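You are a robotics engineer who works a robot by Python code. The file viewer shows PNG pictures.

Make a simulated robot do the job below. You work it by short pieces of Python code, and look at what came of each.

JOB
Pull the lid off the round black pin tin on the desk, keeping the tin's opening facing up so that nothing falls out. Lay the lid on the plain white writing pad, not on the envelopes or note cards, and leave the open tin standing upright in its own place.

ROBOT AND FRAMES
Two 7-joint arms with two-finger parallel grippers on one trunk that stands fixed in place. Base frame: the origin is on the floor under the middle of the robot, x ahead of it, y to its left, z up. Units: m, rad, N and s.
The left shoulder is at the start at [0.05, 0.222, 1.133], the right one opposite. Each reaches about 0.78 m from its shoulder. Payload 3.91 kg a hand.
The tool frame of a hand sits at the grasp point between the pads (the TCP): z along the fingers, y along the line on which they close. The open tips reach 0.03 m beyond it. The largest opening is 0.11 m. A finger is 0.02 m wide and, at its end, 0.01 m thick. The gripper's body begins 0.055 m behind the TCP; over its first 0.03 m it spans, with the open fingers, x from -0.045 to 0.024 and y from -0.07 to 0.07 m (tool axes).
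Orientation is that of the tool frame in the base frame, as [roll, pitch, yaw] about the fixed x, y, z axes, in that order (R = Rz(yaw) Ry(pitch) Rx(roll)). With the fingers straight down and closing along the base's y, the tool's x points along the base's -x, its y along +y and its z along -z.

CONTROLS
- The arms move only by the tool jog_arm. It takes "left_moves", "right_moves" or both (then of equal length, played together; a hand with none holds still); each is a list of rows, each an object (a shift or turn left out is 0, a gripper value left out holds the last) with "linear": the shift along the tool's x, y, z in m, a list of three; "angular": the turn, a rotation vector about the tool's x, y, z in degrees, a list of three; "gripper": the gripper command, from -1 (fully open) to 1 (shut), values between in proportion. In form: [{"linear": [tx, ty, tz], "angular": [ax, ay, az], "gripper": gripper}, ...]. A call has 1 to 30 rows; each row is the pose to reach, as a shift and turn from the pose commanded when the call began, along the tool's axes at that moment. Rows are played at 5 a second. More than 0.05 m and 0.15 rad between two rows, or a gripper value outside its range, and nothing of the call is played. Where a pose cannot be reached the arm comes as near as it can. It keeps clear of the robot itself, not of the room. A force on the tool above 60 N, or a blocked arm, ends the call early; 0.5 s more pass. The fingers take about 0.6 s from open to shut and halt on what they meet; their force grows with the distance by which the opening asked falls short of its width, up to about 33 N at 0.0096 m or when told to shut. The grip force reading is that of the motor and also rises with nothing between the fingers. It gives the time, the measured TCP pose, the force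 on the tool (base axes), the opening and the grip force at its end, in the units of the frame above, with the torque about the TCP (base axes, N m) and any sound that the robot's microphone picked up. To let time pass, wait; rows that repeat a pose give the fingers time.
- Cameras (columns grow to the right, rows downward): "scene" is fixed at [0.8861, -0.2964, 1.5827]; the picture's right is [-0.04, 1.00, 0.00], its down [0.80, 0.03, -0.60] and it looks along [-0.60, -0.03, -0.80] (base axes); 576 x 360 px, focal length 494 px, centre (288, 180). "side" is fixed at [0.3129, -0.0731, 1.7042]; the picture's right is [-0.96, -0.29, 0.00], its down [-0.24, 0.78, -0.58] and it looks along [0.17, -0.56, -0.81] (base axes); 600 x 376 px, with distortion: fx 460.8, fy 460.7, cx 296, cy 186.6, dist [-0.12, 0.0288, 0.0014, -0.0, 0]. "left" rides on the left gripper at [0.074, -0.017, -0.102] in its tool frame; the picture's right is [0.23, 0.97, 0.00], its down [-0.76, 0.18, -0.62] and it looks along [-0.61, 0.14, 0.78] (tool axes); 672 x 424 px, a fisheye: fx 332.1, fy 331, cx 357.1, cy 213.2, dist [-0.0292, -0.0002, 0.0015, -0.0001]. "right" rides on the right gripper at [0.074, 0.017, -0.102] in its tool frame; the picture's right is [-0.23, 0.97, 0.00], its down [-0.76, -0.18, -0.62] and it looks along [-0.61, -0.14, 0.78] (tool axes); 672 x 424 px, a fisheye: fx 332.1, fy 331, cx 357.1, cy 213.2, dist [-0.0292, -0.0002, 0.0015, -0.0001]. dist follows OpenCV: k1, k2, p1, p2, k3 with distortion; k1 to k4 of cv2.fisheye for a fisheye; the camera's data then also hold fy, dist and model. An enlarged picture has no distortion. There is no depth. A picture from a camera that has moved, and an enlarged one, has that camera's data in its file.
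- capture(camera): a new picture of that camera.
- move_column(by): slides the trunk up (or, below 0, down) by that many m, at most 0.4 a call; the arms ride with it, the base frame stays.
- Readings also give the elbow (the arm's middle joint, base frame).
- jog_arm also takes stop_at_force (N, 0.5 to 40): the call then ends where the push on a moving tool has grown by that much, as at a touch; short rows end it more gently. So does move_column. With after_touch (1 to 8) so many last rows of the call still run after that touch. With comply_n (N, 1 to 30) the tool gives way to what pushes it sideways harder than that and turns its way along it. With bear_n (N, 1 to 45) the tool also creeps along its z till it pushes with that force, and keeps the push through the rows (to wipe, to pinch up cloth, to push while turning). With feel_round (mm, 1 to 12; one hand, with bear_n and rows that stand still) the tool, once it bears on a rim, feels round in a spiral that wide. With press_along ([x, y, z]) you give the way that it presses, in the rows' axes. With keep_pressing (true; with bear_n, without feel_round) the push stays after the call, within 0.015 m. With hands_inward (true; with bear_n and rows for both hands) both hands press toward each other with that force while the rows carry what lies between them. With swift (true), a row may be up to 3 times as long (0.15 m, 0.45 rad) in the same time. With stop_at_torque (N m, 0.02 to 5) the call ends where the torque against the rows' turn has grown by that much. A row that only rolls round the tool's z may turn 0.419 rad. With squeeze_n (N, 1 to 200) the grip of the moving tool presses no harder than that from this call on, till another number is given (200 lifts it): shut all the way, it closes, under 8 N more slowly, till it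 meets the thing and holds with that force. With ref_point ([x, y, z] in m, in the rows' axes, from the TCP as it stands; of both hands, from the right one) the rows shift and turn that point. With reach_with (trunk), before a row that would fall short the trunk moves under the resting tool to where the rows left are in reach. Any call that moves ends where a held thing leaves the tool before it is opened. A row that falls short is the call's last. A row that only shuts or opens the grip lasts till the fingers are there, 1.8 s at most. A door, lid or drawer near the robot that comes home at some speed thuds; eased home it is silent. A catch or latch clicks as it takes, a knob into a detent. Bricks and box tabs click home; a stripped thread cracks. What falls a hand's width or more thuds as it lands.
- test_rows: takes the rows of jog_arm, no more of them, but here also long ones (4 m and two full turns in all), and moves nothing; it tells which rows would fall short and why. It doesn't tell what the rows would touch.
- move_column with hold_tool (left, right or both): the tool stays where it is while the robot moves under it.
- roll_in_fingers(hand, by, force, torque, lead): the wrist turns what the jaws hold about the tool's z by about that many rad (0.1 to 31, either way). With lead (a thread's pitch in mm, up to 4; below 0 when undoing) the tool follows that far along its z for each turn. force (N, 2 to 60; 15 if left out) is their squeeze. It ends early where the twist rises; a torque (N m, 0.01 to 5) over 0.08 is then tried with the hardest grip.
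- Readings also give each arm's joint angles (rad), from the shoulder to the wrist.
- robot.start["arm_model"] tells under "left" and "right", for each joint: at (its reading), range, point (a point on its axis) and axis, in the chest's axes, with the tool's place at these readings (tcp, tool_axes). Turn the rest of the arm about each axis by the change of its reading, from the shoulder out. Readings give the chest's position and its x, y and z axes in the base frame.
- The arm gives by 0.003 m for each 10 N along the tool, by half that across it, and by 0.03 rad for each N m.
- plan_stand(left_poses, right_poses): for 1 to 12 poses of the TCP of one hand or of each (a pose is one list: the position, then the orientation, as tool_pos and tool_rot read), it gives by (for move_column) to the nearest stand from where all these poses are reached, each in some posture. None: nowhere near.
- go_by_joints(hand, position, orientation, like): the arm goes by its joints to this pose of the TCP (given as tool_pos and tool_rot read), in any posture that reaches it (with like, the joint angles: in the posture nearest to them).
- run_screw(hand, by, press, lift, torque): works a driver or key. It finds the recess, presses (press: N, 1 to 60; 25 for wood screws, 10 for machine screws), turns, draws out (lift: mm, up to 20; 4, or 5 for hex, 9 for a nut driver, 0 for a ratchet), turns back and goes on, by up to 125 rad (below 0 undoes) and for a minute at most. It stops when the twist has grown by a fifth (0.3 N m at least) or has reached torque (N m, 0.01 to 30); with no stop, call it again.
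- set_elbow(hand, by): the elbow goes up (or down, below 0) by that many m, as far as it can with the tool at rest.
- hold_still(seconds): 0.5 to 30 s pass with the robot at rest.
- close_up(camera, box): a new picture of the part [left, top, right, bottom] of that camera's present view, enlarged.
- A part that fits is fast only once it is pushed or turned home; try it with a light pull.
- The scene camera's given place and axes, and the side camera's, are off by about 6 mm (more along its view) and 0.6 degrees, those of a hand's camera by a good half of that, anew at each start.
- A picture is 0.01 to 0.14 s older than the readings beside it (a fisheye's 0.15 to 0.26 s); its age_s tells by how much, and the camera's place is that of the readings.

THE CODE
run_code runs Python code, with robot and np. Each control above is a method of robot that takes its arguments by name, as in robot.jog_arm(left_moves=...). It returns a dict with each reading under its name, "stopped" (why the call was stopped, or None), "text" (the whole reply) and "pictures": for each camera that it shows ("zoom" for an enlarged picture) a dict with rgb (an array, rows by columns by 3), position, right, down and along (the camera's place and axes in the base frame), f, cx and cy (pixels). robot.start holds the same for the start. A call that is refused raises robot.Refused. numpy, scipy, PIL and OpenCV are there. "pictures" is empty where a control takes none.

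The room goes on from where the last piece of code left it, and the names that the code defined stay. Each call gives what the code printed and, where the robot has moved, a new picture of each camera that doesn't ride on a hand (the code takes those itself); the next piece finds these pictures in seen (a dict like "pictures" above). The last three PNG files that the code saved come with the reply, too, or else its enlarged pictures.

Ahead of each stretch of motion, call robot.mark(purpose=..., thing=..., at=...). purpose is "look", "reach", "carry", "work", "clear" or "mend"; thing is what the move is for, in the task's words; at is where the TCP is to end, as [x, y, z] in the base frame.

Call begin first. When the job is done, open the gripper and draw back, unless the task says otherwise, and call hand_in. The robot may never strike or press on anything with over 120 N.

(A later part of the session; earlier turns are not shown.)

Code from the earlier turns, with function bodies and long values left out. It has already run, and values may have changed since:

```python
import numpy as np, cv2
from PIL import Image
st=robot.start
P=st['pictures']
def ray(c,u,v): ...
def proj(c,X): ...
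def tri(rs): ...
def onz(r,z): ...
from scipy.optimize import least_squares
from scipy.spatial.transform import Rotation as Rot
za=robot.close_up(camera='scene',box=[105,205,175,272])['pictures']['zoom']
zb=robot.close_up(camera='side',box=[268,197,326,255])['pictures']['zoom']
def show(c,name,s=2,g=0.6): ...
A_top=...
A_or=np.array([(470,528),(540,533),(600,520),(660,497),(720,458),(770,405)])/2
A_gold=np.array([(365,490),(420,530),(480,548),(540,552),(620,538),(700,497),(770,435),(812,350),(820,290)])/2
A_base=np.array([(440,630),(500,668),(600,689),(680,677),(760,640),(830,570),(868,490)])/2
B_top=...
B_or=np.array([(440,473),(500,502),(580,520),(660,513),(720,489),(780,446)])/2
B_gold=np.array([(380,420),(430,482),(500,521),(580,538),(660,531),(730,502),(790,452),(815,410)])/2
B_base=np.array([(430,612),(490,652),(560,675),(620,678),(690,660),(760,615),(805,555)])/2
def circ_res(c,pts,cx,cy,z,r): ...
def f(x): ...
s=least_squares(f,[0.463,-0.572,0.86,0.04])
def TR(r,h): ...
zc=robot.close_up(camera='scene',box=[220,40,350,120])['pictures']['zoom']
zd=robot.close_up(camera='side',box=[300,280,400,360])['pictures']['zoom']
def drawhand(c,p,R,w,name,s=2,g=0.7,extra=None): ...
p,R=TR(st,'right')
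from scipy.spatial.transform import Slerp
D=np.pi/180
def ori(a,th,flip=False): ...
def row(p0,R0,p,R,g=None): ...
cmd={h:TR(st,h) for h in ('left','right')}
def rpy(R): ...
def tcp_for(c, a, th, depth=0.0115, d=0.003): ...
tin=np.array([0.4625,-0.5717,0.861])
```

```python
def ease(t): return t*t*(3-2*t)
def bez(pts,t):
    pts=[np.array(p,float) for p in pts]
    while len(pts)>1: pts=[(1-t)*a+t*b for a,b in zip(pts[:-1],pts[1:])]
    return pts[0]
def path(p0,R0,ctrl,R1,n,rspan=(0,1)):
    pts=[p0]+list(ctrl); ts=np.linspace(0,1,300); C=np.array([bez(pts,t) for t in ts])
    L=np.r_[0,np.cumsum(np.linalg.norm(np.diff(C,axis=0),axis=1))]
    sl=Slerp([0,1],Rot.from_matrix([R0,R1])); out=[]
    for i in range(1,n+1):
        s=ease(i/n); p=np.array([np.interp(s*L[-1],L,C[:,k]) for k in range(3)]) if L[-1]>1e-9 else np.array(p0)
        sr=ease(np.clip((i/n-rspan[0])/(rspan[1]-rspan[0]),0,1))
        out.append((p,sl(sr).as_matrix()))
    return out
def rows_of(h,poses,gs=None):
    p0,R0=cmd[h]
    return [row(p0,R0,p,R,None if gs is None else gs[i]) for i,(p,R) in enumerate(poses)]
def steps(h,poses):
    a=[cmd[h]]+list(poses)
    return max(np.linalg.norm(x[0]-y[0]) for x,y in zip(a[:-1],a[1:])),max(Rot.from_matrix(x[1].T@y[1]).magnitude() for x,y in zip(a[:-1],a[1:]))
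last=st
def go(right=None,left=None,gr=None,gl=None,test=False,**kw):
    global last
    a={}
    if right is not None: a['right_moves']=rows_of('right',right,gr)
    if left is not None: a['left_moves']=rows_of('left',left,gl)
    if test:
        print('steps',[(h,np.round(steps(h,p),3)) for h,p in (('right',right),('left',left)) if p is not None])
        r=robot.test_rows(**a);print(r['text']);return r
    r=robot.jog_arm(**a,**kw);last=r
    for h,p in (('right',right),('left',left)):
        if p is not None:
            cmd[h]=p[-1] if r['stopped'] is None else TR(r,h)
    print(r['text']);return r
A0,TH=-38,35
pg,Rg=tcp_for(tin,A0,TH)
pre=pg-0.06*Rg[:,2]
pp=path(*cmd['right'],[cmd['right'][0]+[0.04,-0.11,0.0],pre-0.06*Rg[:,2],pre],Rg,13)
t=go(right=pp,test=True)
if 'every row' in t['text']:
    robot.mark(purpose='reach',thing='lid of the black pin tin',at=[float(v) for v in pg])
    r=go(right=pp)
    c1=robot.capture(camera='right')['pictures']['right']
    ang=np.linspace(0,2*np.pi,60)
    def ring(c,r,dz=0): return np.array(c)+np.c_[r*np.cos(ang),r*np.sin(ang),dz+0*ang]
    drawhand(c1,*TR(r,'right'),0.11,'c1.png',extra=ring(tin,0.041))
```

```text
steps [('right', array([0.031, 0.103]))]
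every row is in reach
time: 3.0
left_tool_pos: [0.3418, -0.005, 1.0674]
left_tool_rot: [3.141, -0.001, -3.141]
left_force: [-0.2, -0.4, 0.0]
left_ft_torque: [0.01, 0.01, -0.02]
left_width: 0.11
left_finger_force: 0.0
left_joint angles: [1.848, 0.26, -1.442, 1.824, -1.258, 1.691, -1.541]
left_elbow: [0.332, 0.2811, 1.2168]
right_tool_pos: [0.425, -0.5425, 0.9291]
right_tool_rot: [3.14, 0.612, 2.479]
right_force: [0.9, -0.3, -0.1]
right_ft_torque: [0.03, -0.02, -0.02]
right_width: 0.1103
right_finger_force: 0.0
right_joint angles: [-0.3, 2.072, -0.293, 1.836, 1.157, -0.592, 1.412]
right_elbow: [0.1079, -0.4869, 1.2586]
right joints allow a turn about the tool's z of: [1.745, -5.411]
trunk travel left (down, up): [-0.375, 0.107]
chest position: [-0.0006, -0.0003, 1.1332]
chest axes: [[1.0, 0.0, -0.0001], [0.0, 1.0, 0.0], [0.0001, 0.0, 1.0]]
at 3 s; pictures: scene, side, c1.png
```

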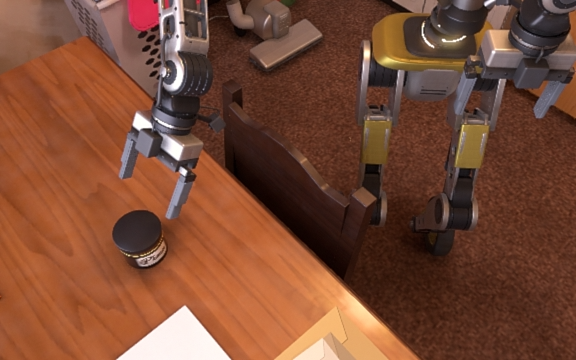

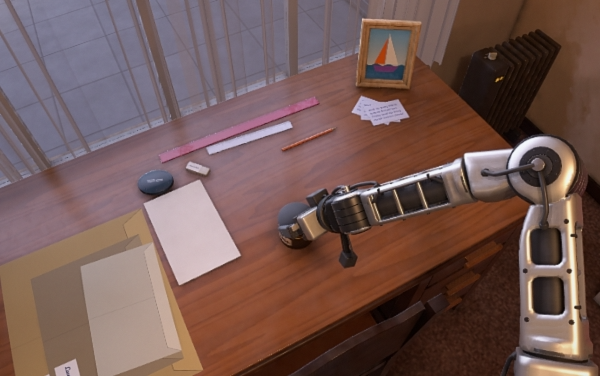

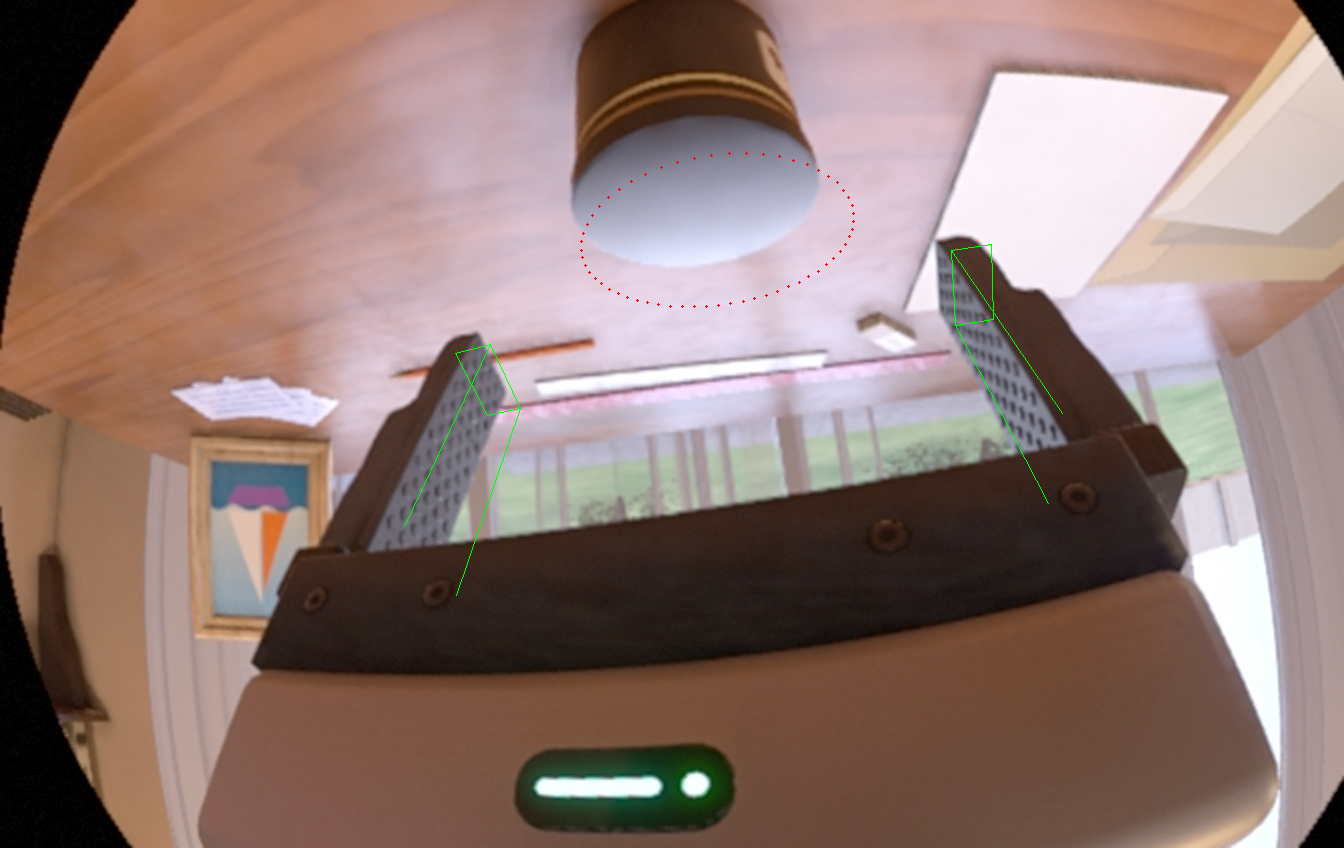

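```python
r1=r
for rr,c in ((st,P['right']),(r1,c1)):
    p,R=TR(rr,'right');print((R.T@(c['position']-p)).round(4),(R.T@np.c_[c['right'],c['down'],c['along']]).T.round(4).tolist())
print(cmd['right'][0],r1['right_tool_pos'])
h1=robot.close_up(camera='right',box=[270,0,430,145])['pictures']['zoom']
s1=robot.close_up(camera='scene',box=[100,150,215,275])['pictures']['zoom']
h2=robot.close_up(camera='right',box=[440,20,640,190])['pictures']['zoom']
print({k:v for k,v in h1.items() if k!='rgb'})
show(h1,'h1.png');show(s1,'s1.png',3);show(h2,'h2.png',2,1.0)
```

```text
[ 0.0752  0.0192 -0.1011] [[-0.2288, 0.9735, 0.0008], [-0.7616, -0.1784, -0.623], [-0.6064, -0.1431, 0.7822]]
[ 0.0752  0.0162 -0.102 ] [[-0.2275, 0.9738, 0.0013], [-0.762, -0.1772, -0.6229], [-0.6063, -0.1427, 0.7823]]
[ 0.42591238 -0.54311462  0.92895945] [0.425, -0.5425, 0.9291]
{'position': array([ 0.3401, -0.4559,  0.9694]), 'right': array([0.7457, 0.6533, 0.1309]), 'down': array([ 0.1001, -0.3041,  0.9474]), 'along': array([ 0.6587, -0.6934, -0.2922]), 'f': 1143.8, 'cx': 367.3, 'cy': 906.7, 'age_s': 0.255}
at 3 s; pictures: h1.png, s1.png, h2.png
```

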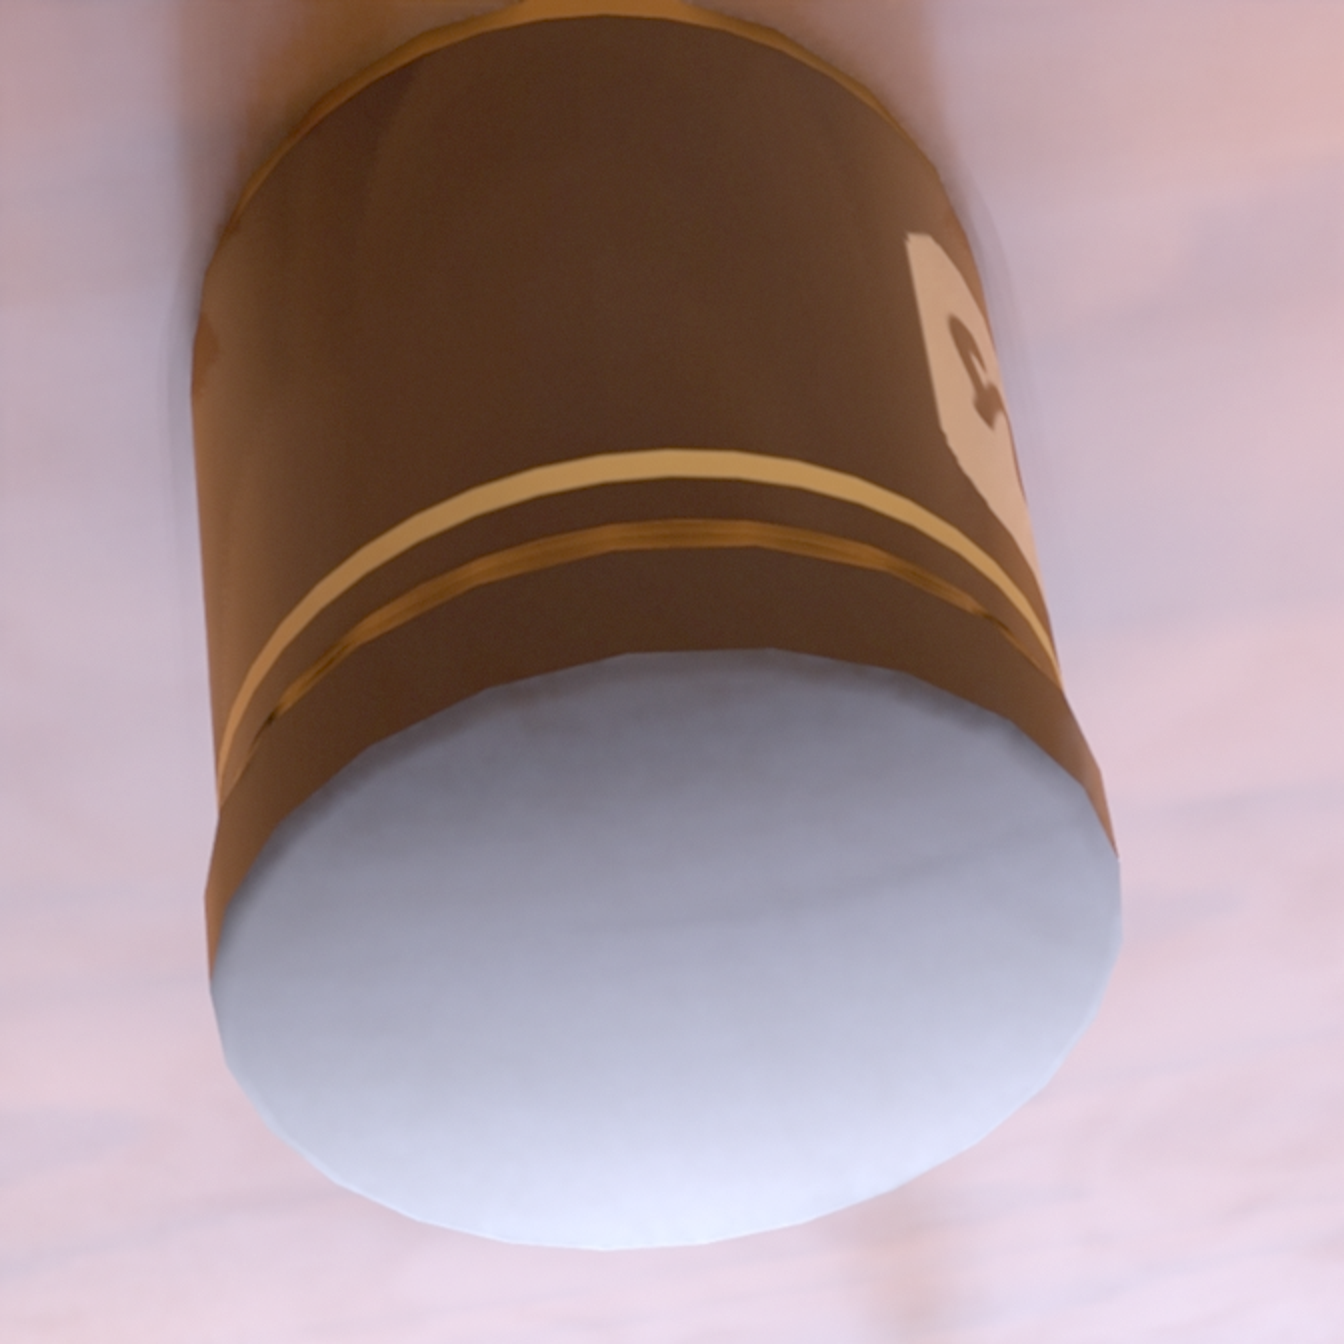

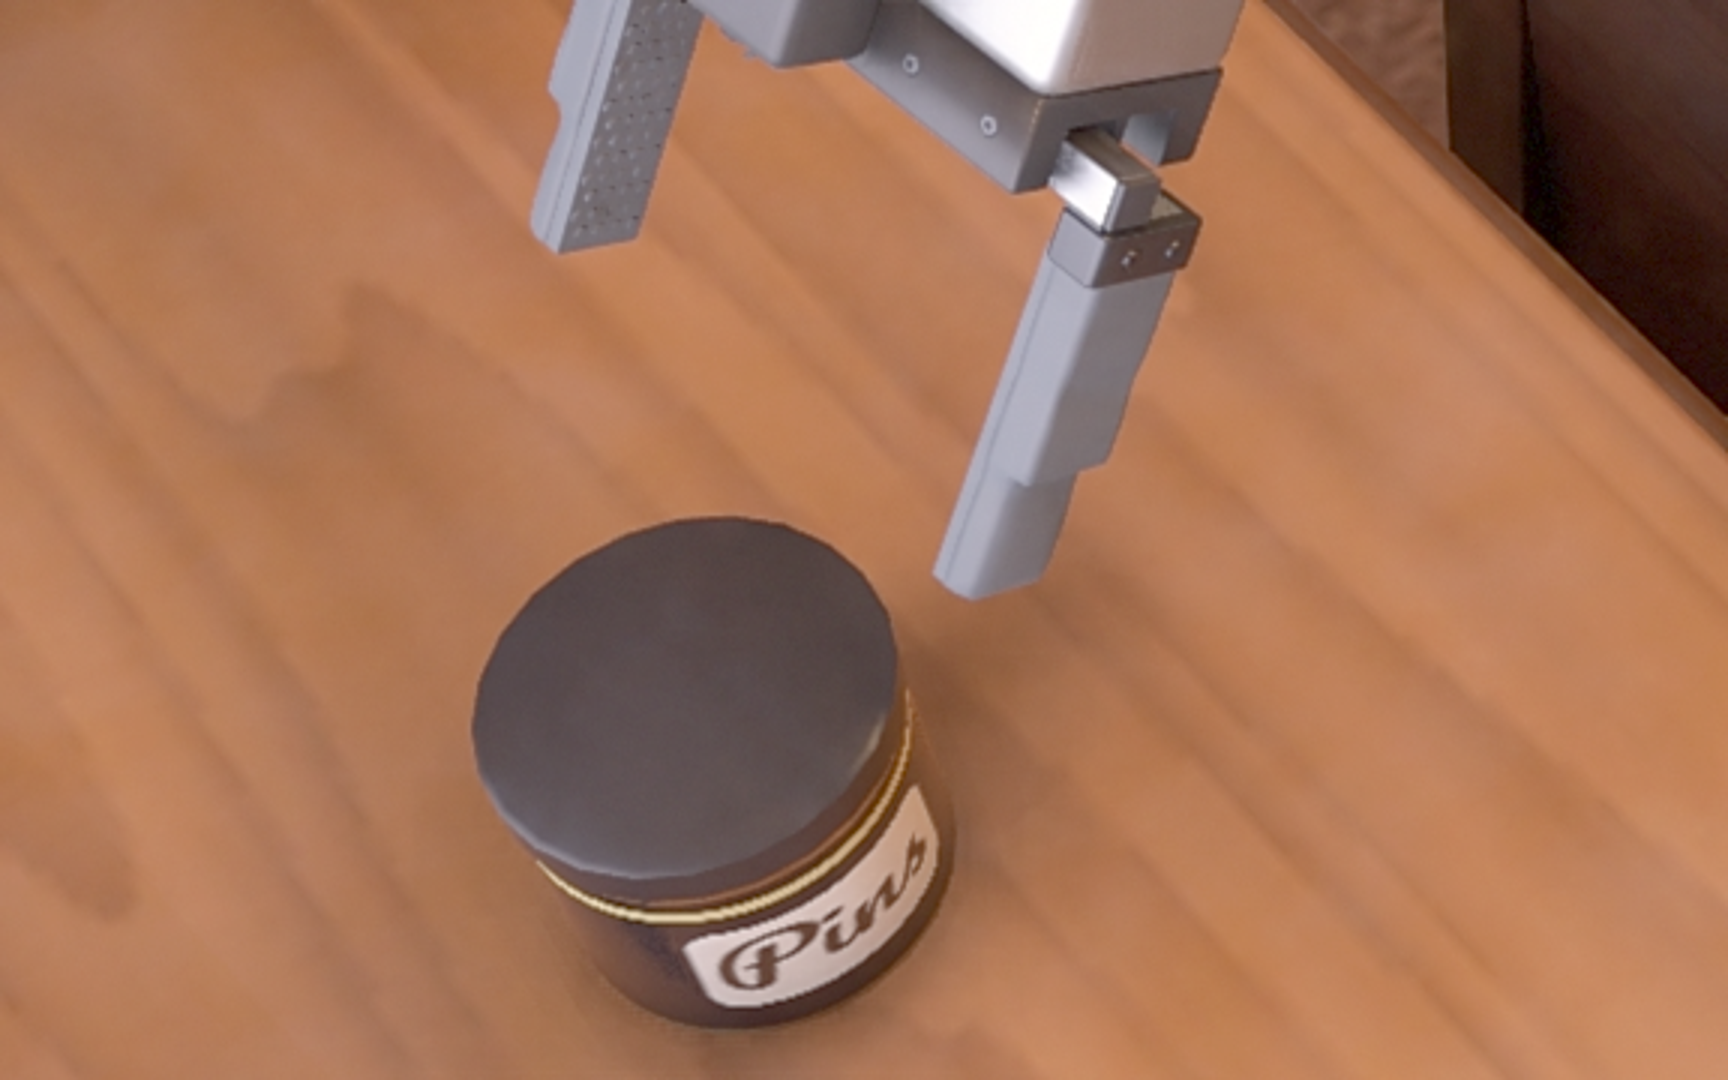

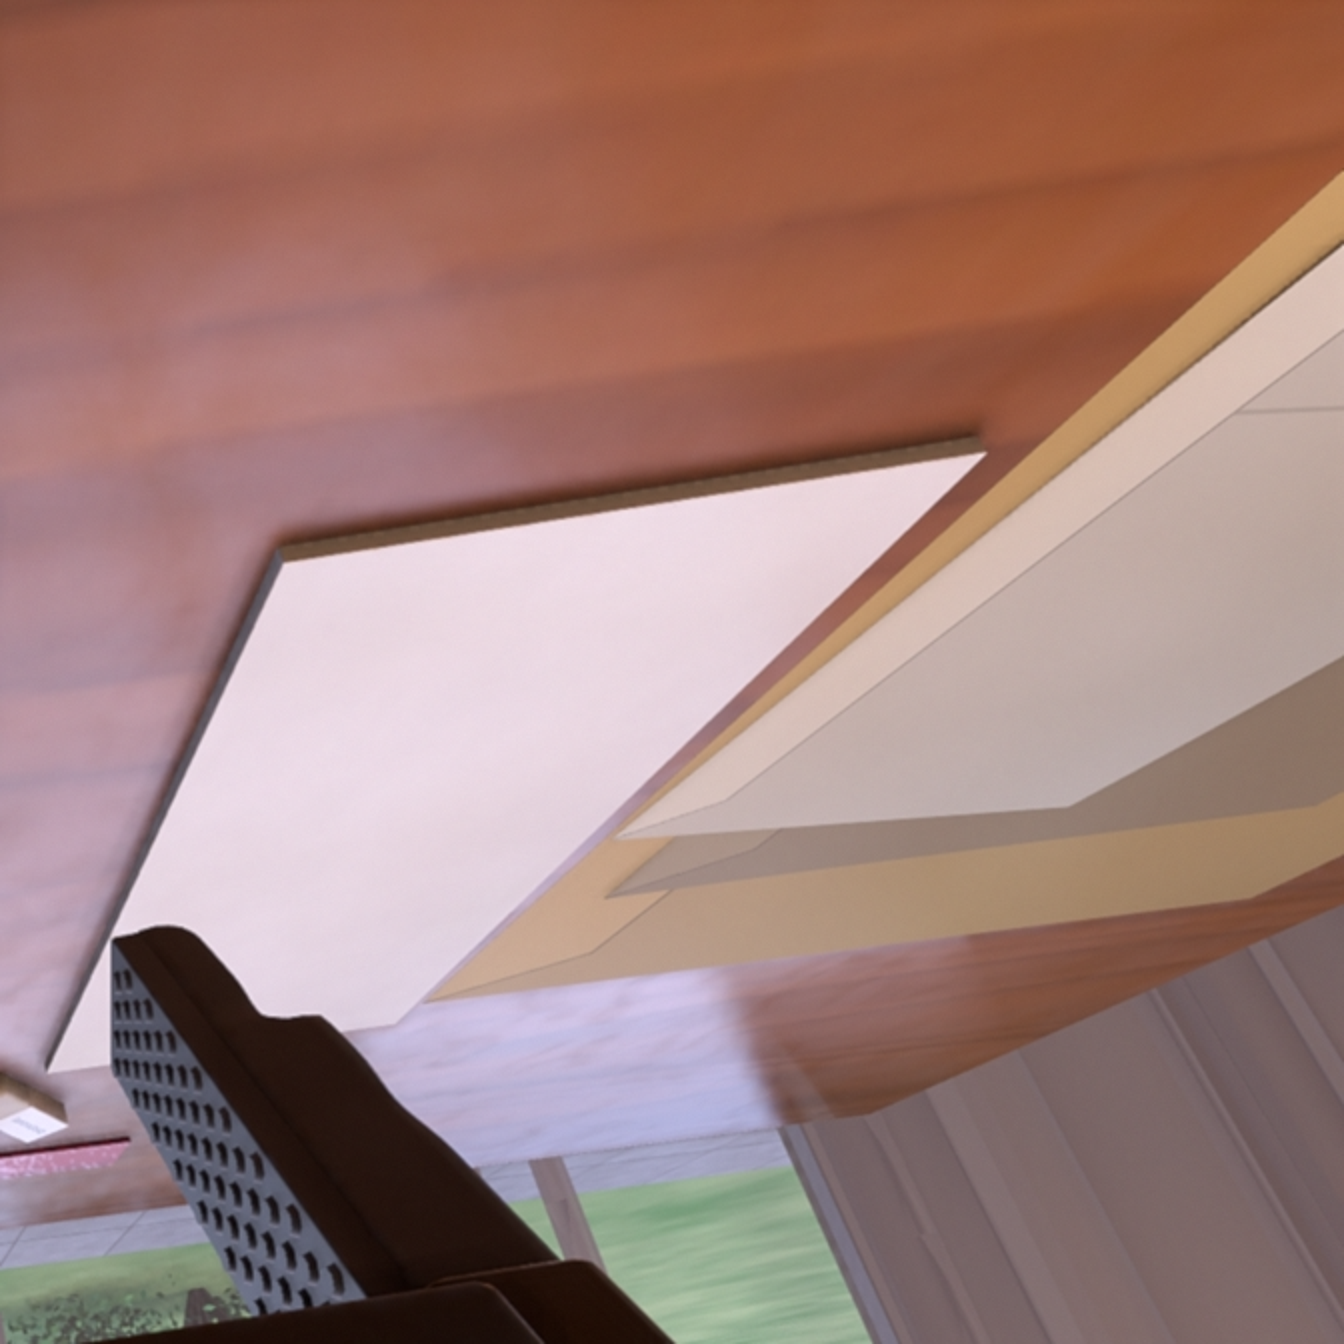

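```python
h3=robot.close_up(camera='right',box=[195,150,275,230])['pictures']['zoom']
s2=robot.close_up(camera='side',box=[130,165,330,295])['pictures']['zoom']
s3=robot.close_up(camera='scene',box=[150,285,370,360])['pictures']['zoom']
show(h3,'h3.png',1);show(s2,'s2.png',3,0.8);show(s3,'s3.png',3,1.0)
```

```text
at 3 s; pictures: h3.png, s2.png, s3.png
```

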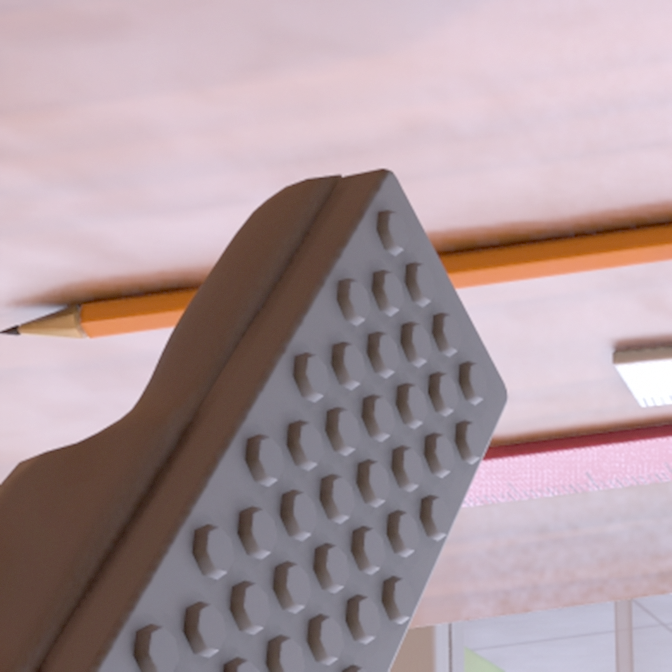

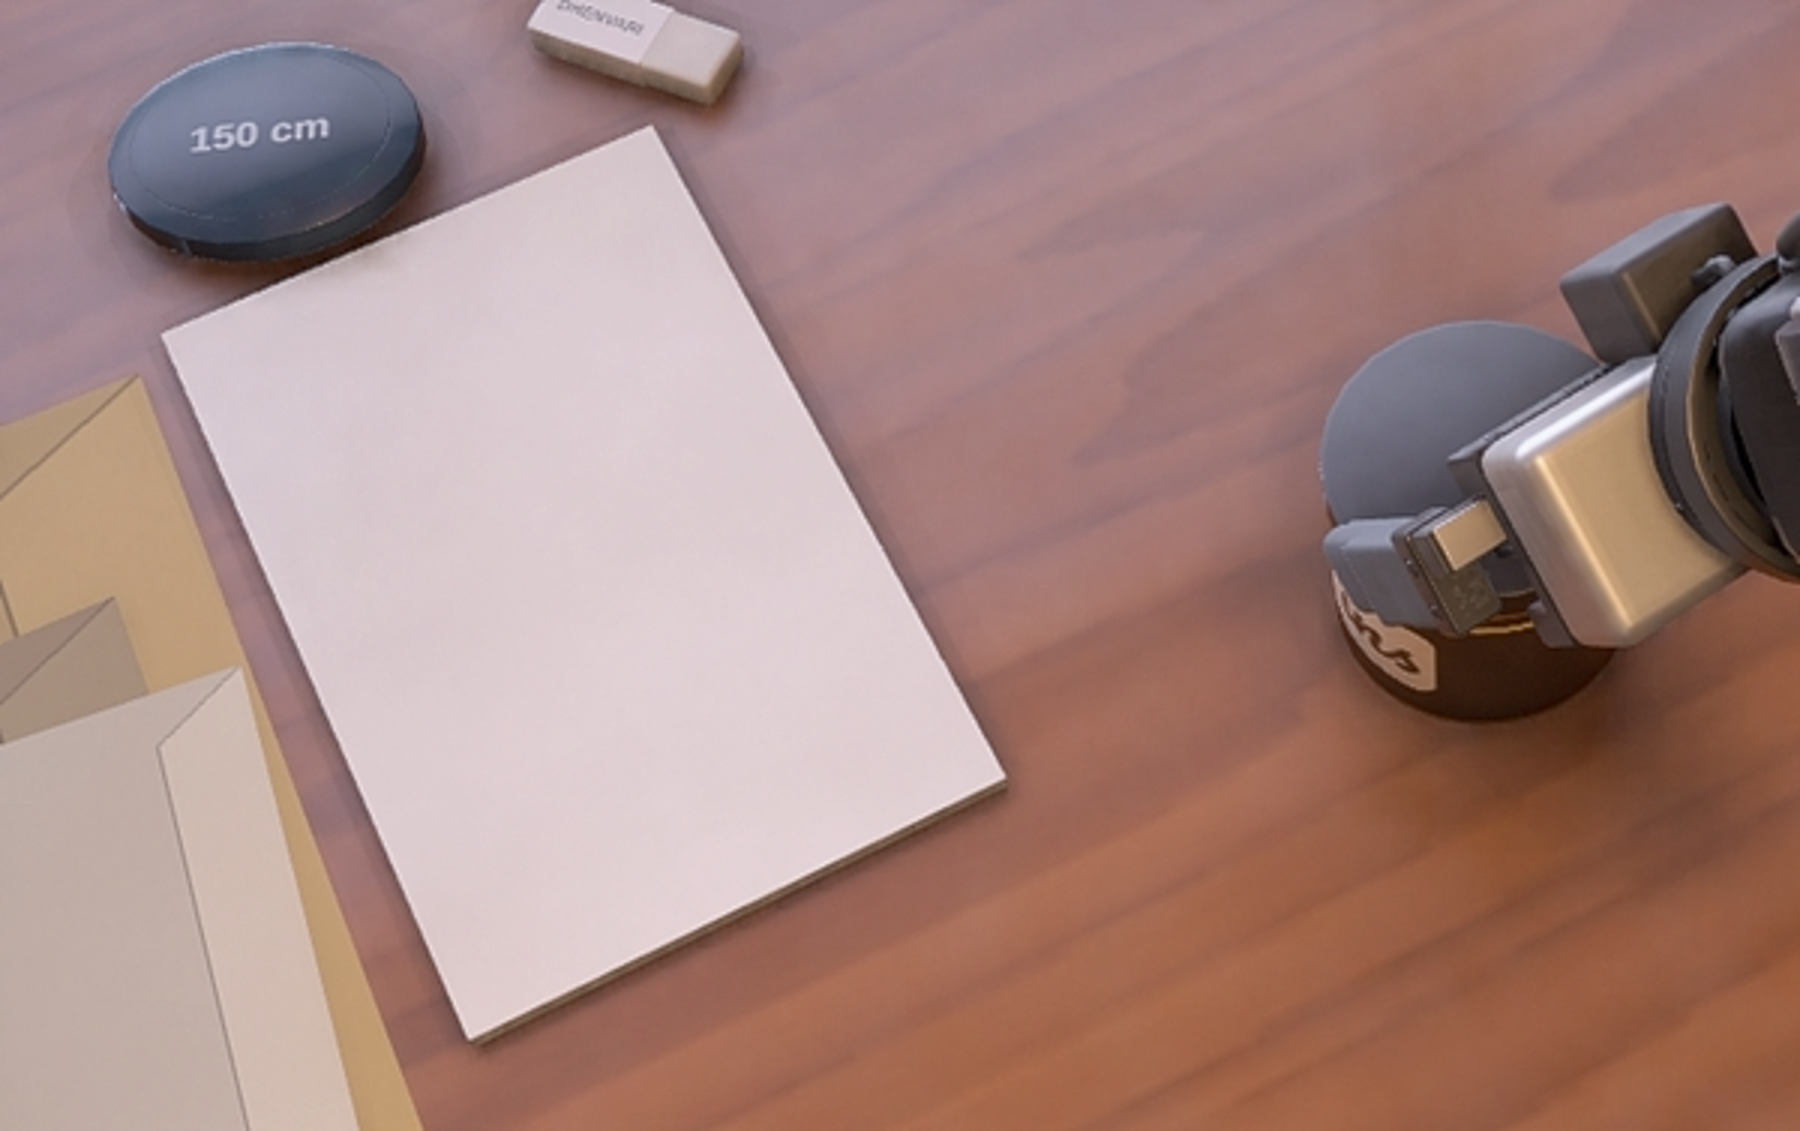

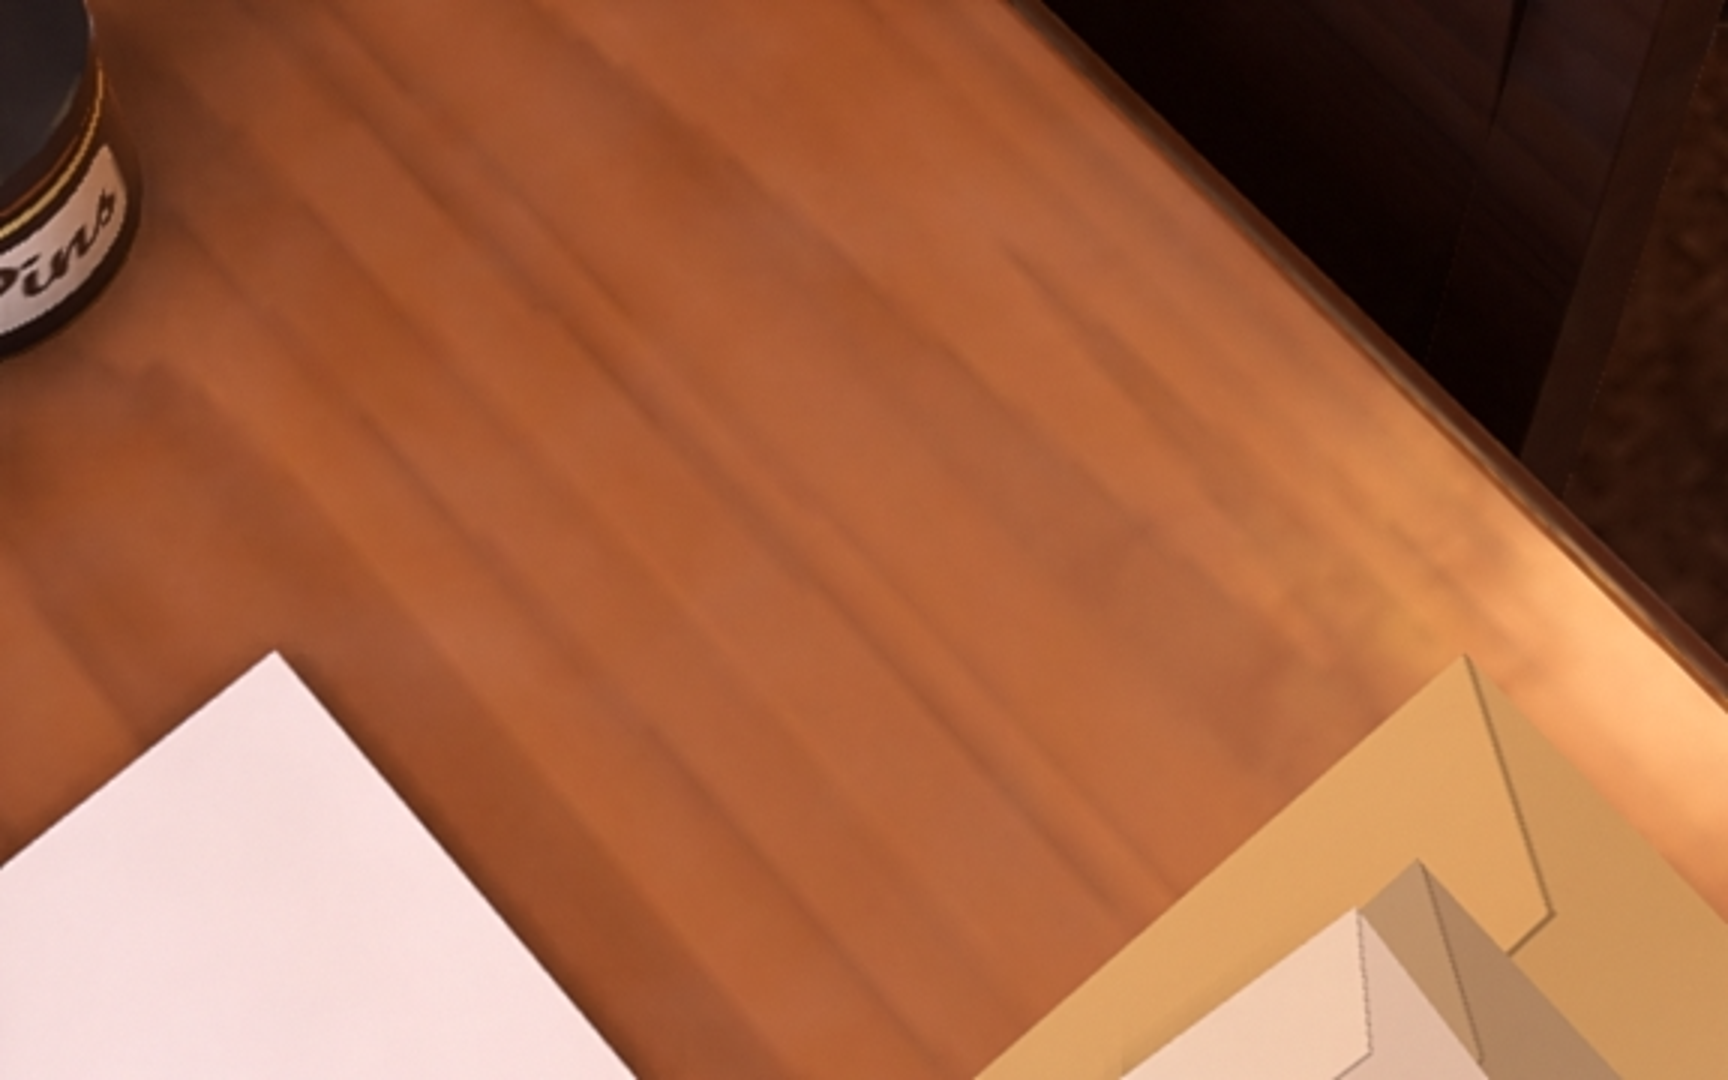

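```python
def axes(c): return np.c_[c['right'],c['down'],c['along']]
print(np.abs(axes(h1)-axes(c1)).max(),np.abs(axes(h2)-axes(c1)).max(),h1['position'],h2['position'],c1['position'])
MR=np.array([[-0.2281,0.9736,0.001],[-0.7618,-0.1778,-0.623],[-0.6063,-0.1429,0.7822]]).T
u_,_,v_=np.linalg.svd(MR);MR=u_@v_
MP=np.array([0.0744,0.0172,-0.102])
def fixc(c,e):
    c=dict(c);A=Rot.from_rotvec(e[3:]).as_matrix()@axes(c)
    c['position']=np.array(c['position'])+e[:3];c['right'],c['down'],c['along']=A.T;return c
def handc(c,p,R,e,mp=MP,mr=MR):
    c=dict(c);A=R@Rot.from_rotvec(e[3:]).as_matrix()@mr
    c['position']=p+R@(mp+e[:3]);c['right'],c['down'],c['along']=A.T;return c
def pose_from_cam(c,mp=MP,mr=MR):
    R=axes(c)@mr.T;u_,_,v_=np.linalg.svd(R);R=u_@v_
    return np.array(c['position'])-R@mp,R
pa=pose_from_cam(P['right']);pb=pose_from_cam(c1);print(pa[0],pb[0])
T0=((pa[0]+TR(st,'right')[0]+np.array([0.3226,-0.3353,1.0427]))/3,TR(st,'right')[1])
T1=((pb[0]+TR(r1,'right')[0]+(T0[0]+pre-TR(st,'right')[0]))/3,Rg)
print(T0[0],T1[0])
H_top=np.array([(212,985),(222,920),(272,832),(370,746),(487,688),(625,654),(775,649),(905,673),(1010,720),(1085,790),(1119,865),(1121,935),(1098,1012),(1047,1085),(975,1143),(890,1192),(800,1223),(705,1244),(605,1249),(510,1243),(418,1221),(340,1185),(273,1132),(228,1063)])/2
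H_sk=np.array([(285,712),(355,648),(470,587),(610,551),(750,546),(880,569),(975,611)])/2
H_gold=np.array([(250,688),(320,600),(420,528),(540,480),(670,463),(790,470),(900,505),(985,565),(1040,640)])/2
H_base=np.array([(245,192),(310,110),(410,42),(800,42),(870,95),(930,160)])/2
def ang_res(c,uv,X):  # metres across the ray
    o,d=ray(c,*uv);v=np.array(X)-o;w=v-d*(v@d)
    return np.array([w@c['right'],w@c['down']])
def cres(c,pts,cx,cy,z,r):
    a=np.linspace(0,2*np.pi,361);uv=proj(c,np.c_[cx+r*np.cos(a),cy+r*np.sin(a),z+0*a]);out=[]
    dist=np.linalg.norm(np.array([cx,cy,z])-c['position'])
    for q in pts:
        i=min(np.argmin(np.linalg.norm(uv-q,axis=1)),359);t=uv[i+1]-uv[i];t/=np.linalg.norm(t)
        out.append(((q-uv[i])[0]*t[1]-(q-uv[i])[1]*t[0])*dist/c['f'])
    return np.array(out)
def unpack(x):
    return dict(es=x[0:6],ed=x[6:12],eh=x[12:18],tin=x[18:21],r=x[21],sk=x[22],zg=x[23],rb=x[24],zb=x[25],pad=x[26:34].reshape(4,2),zp=x[34],env=x[35:44].reshape(3,3),fw=x[44],fy=x[45],fz=x[46],d0=x[47:50],d1=x[50:53])
def F(x):
    u=unpack(x);res=[]
    S=lambda c:fixc(c,u['es']);Dd=lambda c:fixc(c,u['ed'])
    p0,R0=T0[0]+u['d0'],T0[1];p1,R1=T1[0]+u['d1'],T1[1]
    H=lambda c:handc(c,p1,R1,u['eh']);H0=lambda c:handc(c,p0,R0,u['eh'])
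    cx,cy,zt=u['tin']
    for c,pts,sg in ((S(za),A_top,.0006),(Dd(zb),B_top,.0006),(H(h1),H_top,.0004)): res+=list(cres(c,pts,cx,cy,zt,u['r'])/sg)
    res+=list(cres(H(h1),H_sk,cx,cy,zt-u['sk'],u['r'])/.0004)
    for c,pts,sg in ((S(za),A_gold,.0006),(Dd(zb),B_gold,.0006),(H(h1),H_gold,.0004)): res+=list(cres(c,pts,cx,cy,u['zg'],u['rb'])/sg)
    for c,pts,sg in ((S(za),A_base,.001),(Dd(zb),B_base,.001),(H(h1),H_base,.001)): res+=list(cres(c,pts,cx,cy,u['zb'],u['rb'])/sg)
    pd=[np.r_[q,u['zp']] for q in u['pad']]
    ob=[(S(s3),(275/3,650/3),pd[0],.0005),(Dd(s2),(1005/3,777/3),pd[0],.0005),(Dd(s2),(472/3,1040/3),pd[1],.0005),(Dd(s2),(162/3,334/3),pd[2],.0005),(Dd(s2),(652/3,125/3),pd[3],.0005),
        (H(h2),(283/2,561/2),pd[0],.0005),(H(h2),(986/2,453/2),pd[1],.0005),(H(h2),(396/2,1024/2),pd[2],.001),(H(h2),(48/2,1072/2),pd[3],.001),
        (H0(P['right']),(593/2,477/2),pd[0],.0015),
        (Dd(s2),(139/3,374/3),u['env'][0],.0007),(H(h2),(425/2,1001/2),u['env'][0],.001),
        (Dd(s2),(241/3,666/3),u['env'][1],.0007),(H(h2),(615/2,838/2),u['env'][1],.001),
        (S(s3),(1466/3,654/3),u['env'][2],.0007),(Dd(P['side']),(609/3,1110/3),u['env'][2],.0015),(H0(P['right']),(921/2,401/2),u['env'][2],.0015)]
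    tip=lambda p,R,sx,sy:p+R@[sx*u['fw'],sy*u['fy'],u['fz']]
    ob+=[(S(zc),(243/2,614/2),tip(p0,R0,-1,-1),.0005),(S(zc),(864/2,640/2),tip(p0,R0,-1,1),.0005),
         (S(s1),(559/3,253/3),tip(p1,R1,-1,-1),.0004),(S(s1),(638/3,238/3),tip(p1,R1,1,-1),.0004),(S(s1),(933/3,573/3),tip(p1,R1,-1,1),.0004),
         (H(h3),(388,168),tip(p1,R1,1,-1),.0002),(H(h3),(508,397),tip(p1,R1,-1,-1),.0002),(H(h2),(112/2,938/2),tip(p1,R1,1,1),.0002),(H(h2),(111/2,1072/2),tip(p1,R1,-1,1),.0002)]
    for c,uv,X,sg in ob: res+=list(ang_res(c,uv,X)/sg)
    n=len(res)
    res+=list(u['es'][:3]/.006)+list(u['es'][3:]/.008)+list(u['ed'][:3]/.006)+list(u['ed'][3:]/.008)+list(u['eh'][:3]/.003)+list(u['eh'][3:]/.005)
    res+=[(u['fw']-.01)/.001,(u['fy']-.0555)/.0007,(u['fz']-.03)/.0005]+list(u['d0']/.0007)+list(u['d1']/.0007)
    return np.array(res)
x0=np.r_[np.zeros(18),tin,0.041,0.011,0.842,0.0395,0.794,0.565,-0.484,0.665,-0.38,0.839,-0.547,0.733,-0.651,0.791,0.83,-0.52,0.79,0.76,-0.44,0.79,0.58,-0.24,0.79,0.01,0.055,0.03,np.zeros(6)]
sol=least_squares(F,x0,x_scale=0.001,diff_step=None)
U=unpack(sol.x);np.set_printoptions(precision=4,suppress=True,linewidth=150)
print(np.sqrt(np.mean(sol.fun**2)),np.abs(sol.fun).max())
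for k,v in U.items(): print(k,np.round(v,4))
print(sol.fun[-79:].round(1))
cov=np.linalg.inv(sol.jac.T@sol.jac);print(np.sqrt(np.diag(cov))[18:26])
```

```text
0.0 0.0 [ 0.3401 -0.4559  0.9694] [ 0.3401 -0.4559  0.9694] [ 0.3401 -0.4559  0.9694]
[ 0.32322817 -0.33324272  1.0421775 ] [ 0.42385668 -0.54283313  0.9286244 ]
[ 0.32327606 -0.33458091  1.04265917] [ 0.4246817  -0.54260955  0.92874767]
0.5175698506673057 2.0389346415763967
es [ 0.0033 -0.0032  0.0005  0.006  -0.0099  0.0095]
ed [ 0.0012  0.0013 -0.0003  0.0038 -0.0035 -0.0057]
eh [-0.0006  0.002  -0.0052  0.0034  0.0023 -0.0102]
tin [ 0.467  -0.5798  0.8403]
r 0.0418
sk 0.0099
zg 0.8205
rb 0.0401
zb 0.7703
pad [[ 0.5711 -0.4889]
 [ 0.6751 -0.3822]
 [ 0.8506 -0.5527]
 [ 0.7463 -0.6599]]
zp 0.7731
env [[ 0.8534 -0.5412  0.768 ]
 [ 0.7818 -0.4639  0.7695]
 [ 0.5559 -0.2291  0.7688]]
fw 0.0099
fy 0.056
fz 0.03
d0 [ 0.0003 -0.0004  0.0002]
d1 [-0.0004  0.0004 -0.0002]
[-0.7  0.2  0.6  0.4 -0.3 -0.8 -0.  -0.2 -0.1  0.1  1.4 -0.2  0.5 -1.2  0.2 -0.6 -0.2  0.3 -1.8  0.4  0.  -0.   0.  -0.   0.  -0.1  0.2 -0.2 -0.4
  0.1  0.6  1.4 -0.1  1.  -0.1  0.1 -0.1 -0.4 -0.9 -0.4 -0.3 -0.6  0.8  0.1  0.4 -0.5  0.5  0.4 -0.5  0.3  0.1 -0.4  0.5 -0.5  0.1  0.7 -1.2  1.2
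  0.2  0.2 -0.1  0.5 -0.4 -0.7 -0.2  0.7 -1.7  0.7  0.5 -2.  -0.1  0.7 -0.1  0.5 -0.5  0.3 -0.6  0.6 -0.3]
[0.0007 0.0008 0.0009 0.0002 0.0002 0.001  0.0003 0.0013]
at 3 s; pictures: none, as the robot has not moved
```

```python
tin=U['tin'].copy();RL=U['r'];RB=U['rb']
cmd['right']=(T1[0]+U['d1'],Rg)
pg,Rg=tcp_for(tin,A0,TH,depth=0.0113,d=0.0025)
pp=path(*cmd['right'],[pg-0.035*Rg[:,2],pg],Rg,7)
robot.mark(purpose='reach',thing='lid of the black pin tin',at=[float(v) for v in pg])
r=go(right=pp);print(pg)
def cap(cam,box=None):
    return robot.capture(camera=cam)['pictures'][cam] if box is None else robot.close_up(camera=cam,box=box)['pictures']['zoom']
h4=cap('right',[210,60,510,300]);s4=cap('scene',[95,190,195,280])
ex=np.r_[ring(tin,RL),ring(tin,RL,-0.01)]
drawhand(handc(h4,pg,Rg,U['eh']),pg,Rg,0.112,'h4.png',extra=ex)
drawhand(fixc(s4,U['es']),pg,Rg,0.112,'s4.png',s=3,extra=ex)
```

```text
time: 4.9
left_tool_pos: [0.3417, -0.005, 1.0675]
left_tool_rot: [3.141, -0.001, -3.141]
left_force: [0.1, 0.4, -0.3]
left_ft_torque: [0.01, -0.04, -0.01]
left_width: 0.11
left_finger_force: 0.0
left_joint angles: [1.85, 0.26, -1.442, 1.824, -1.257, 1.693, -1.541]
left_elbow: [0.332, 0.2791, 1.2142]
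right_tool_pos: [0.4593, -0.5755, 0.8597]
right_tool_rot: [3.141, 0.612, 2.478]
right_force: [0.1, 0.4, 0.9]
right_ft_torque: [0.01, -0.01, 0.03]
right_width: 0.1103
right_finger_force: 0.0
right_joint angles: [-0.813, 2.019, 0.049, 1.55, 1.119, -0.469, 1.414]
right_elbow: [0.1591, -0.4896, 1.2073]
right joints allow a turn about the tool's z of: [1.745, -6.283]
trunk travel left (down, up): [-0.375, 0.107]
chest position: [-0.0, -0.0001, 1.1317]
chest axes: [[1.0, 0.0, 0.0001], [0.0, 1.0, -0.0001], [-0.0001, 0.0001, 1.0]]
[ 0.4579 -0.5727  0.8593]
at 5 s; pictures: scene, side, h4.png, s4.png
```

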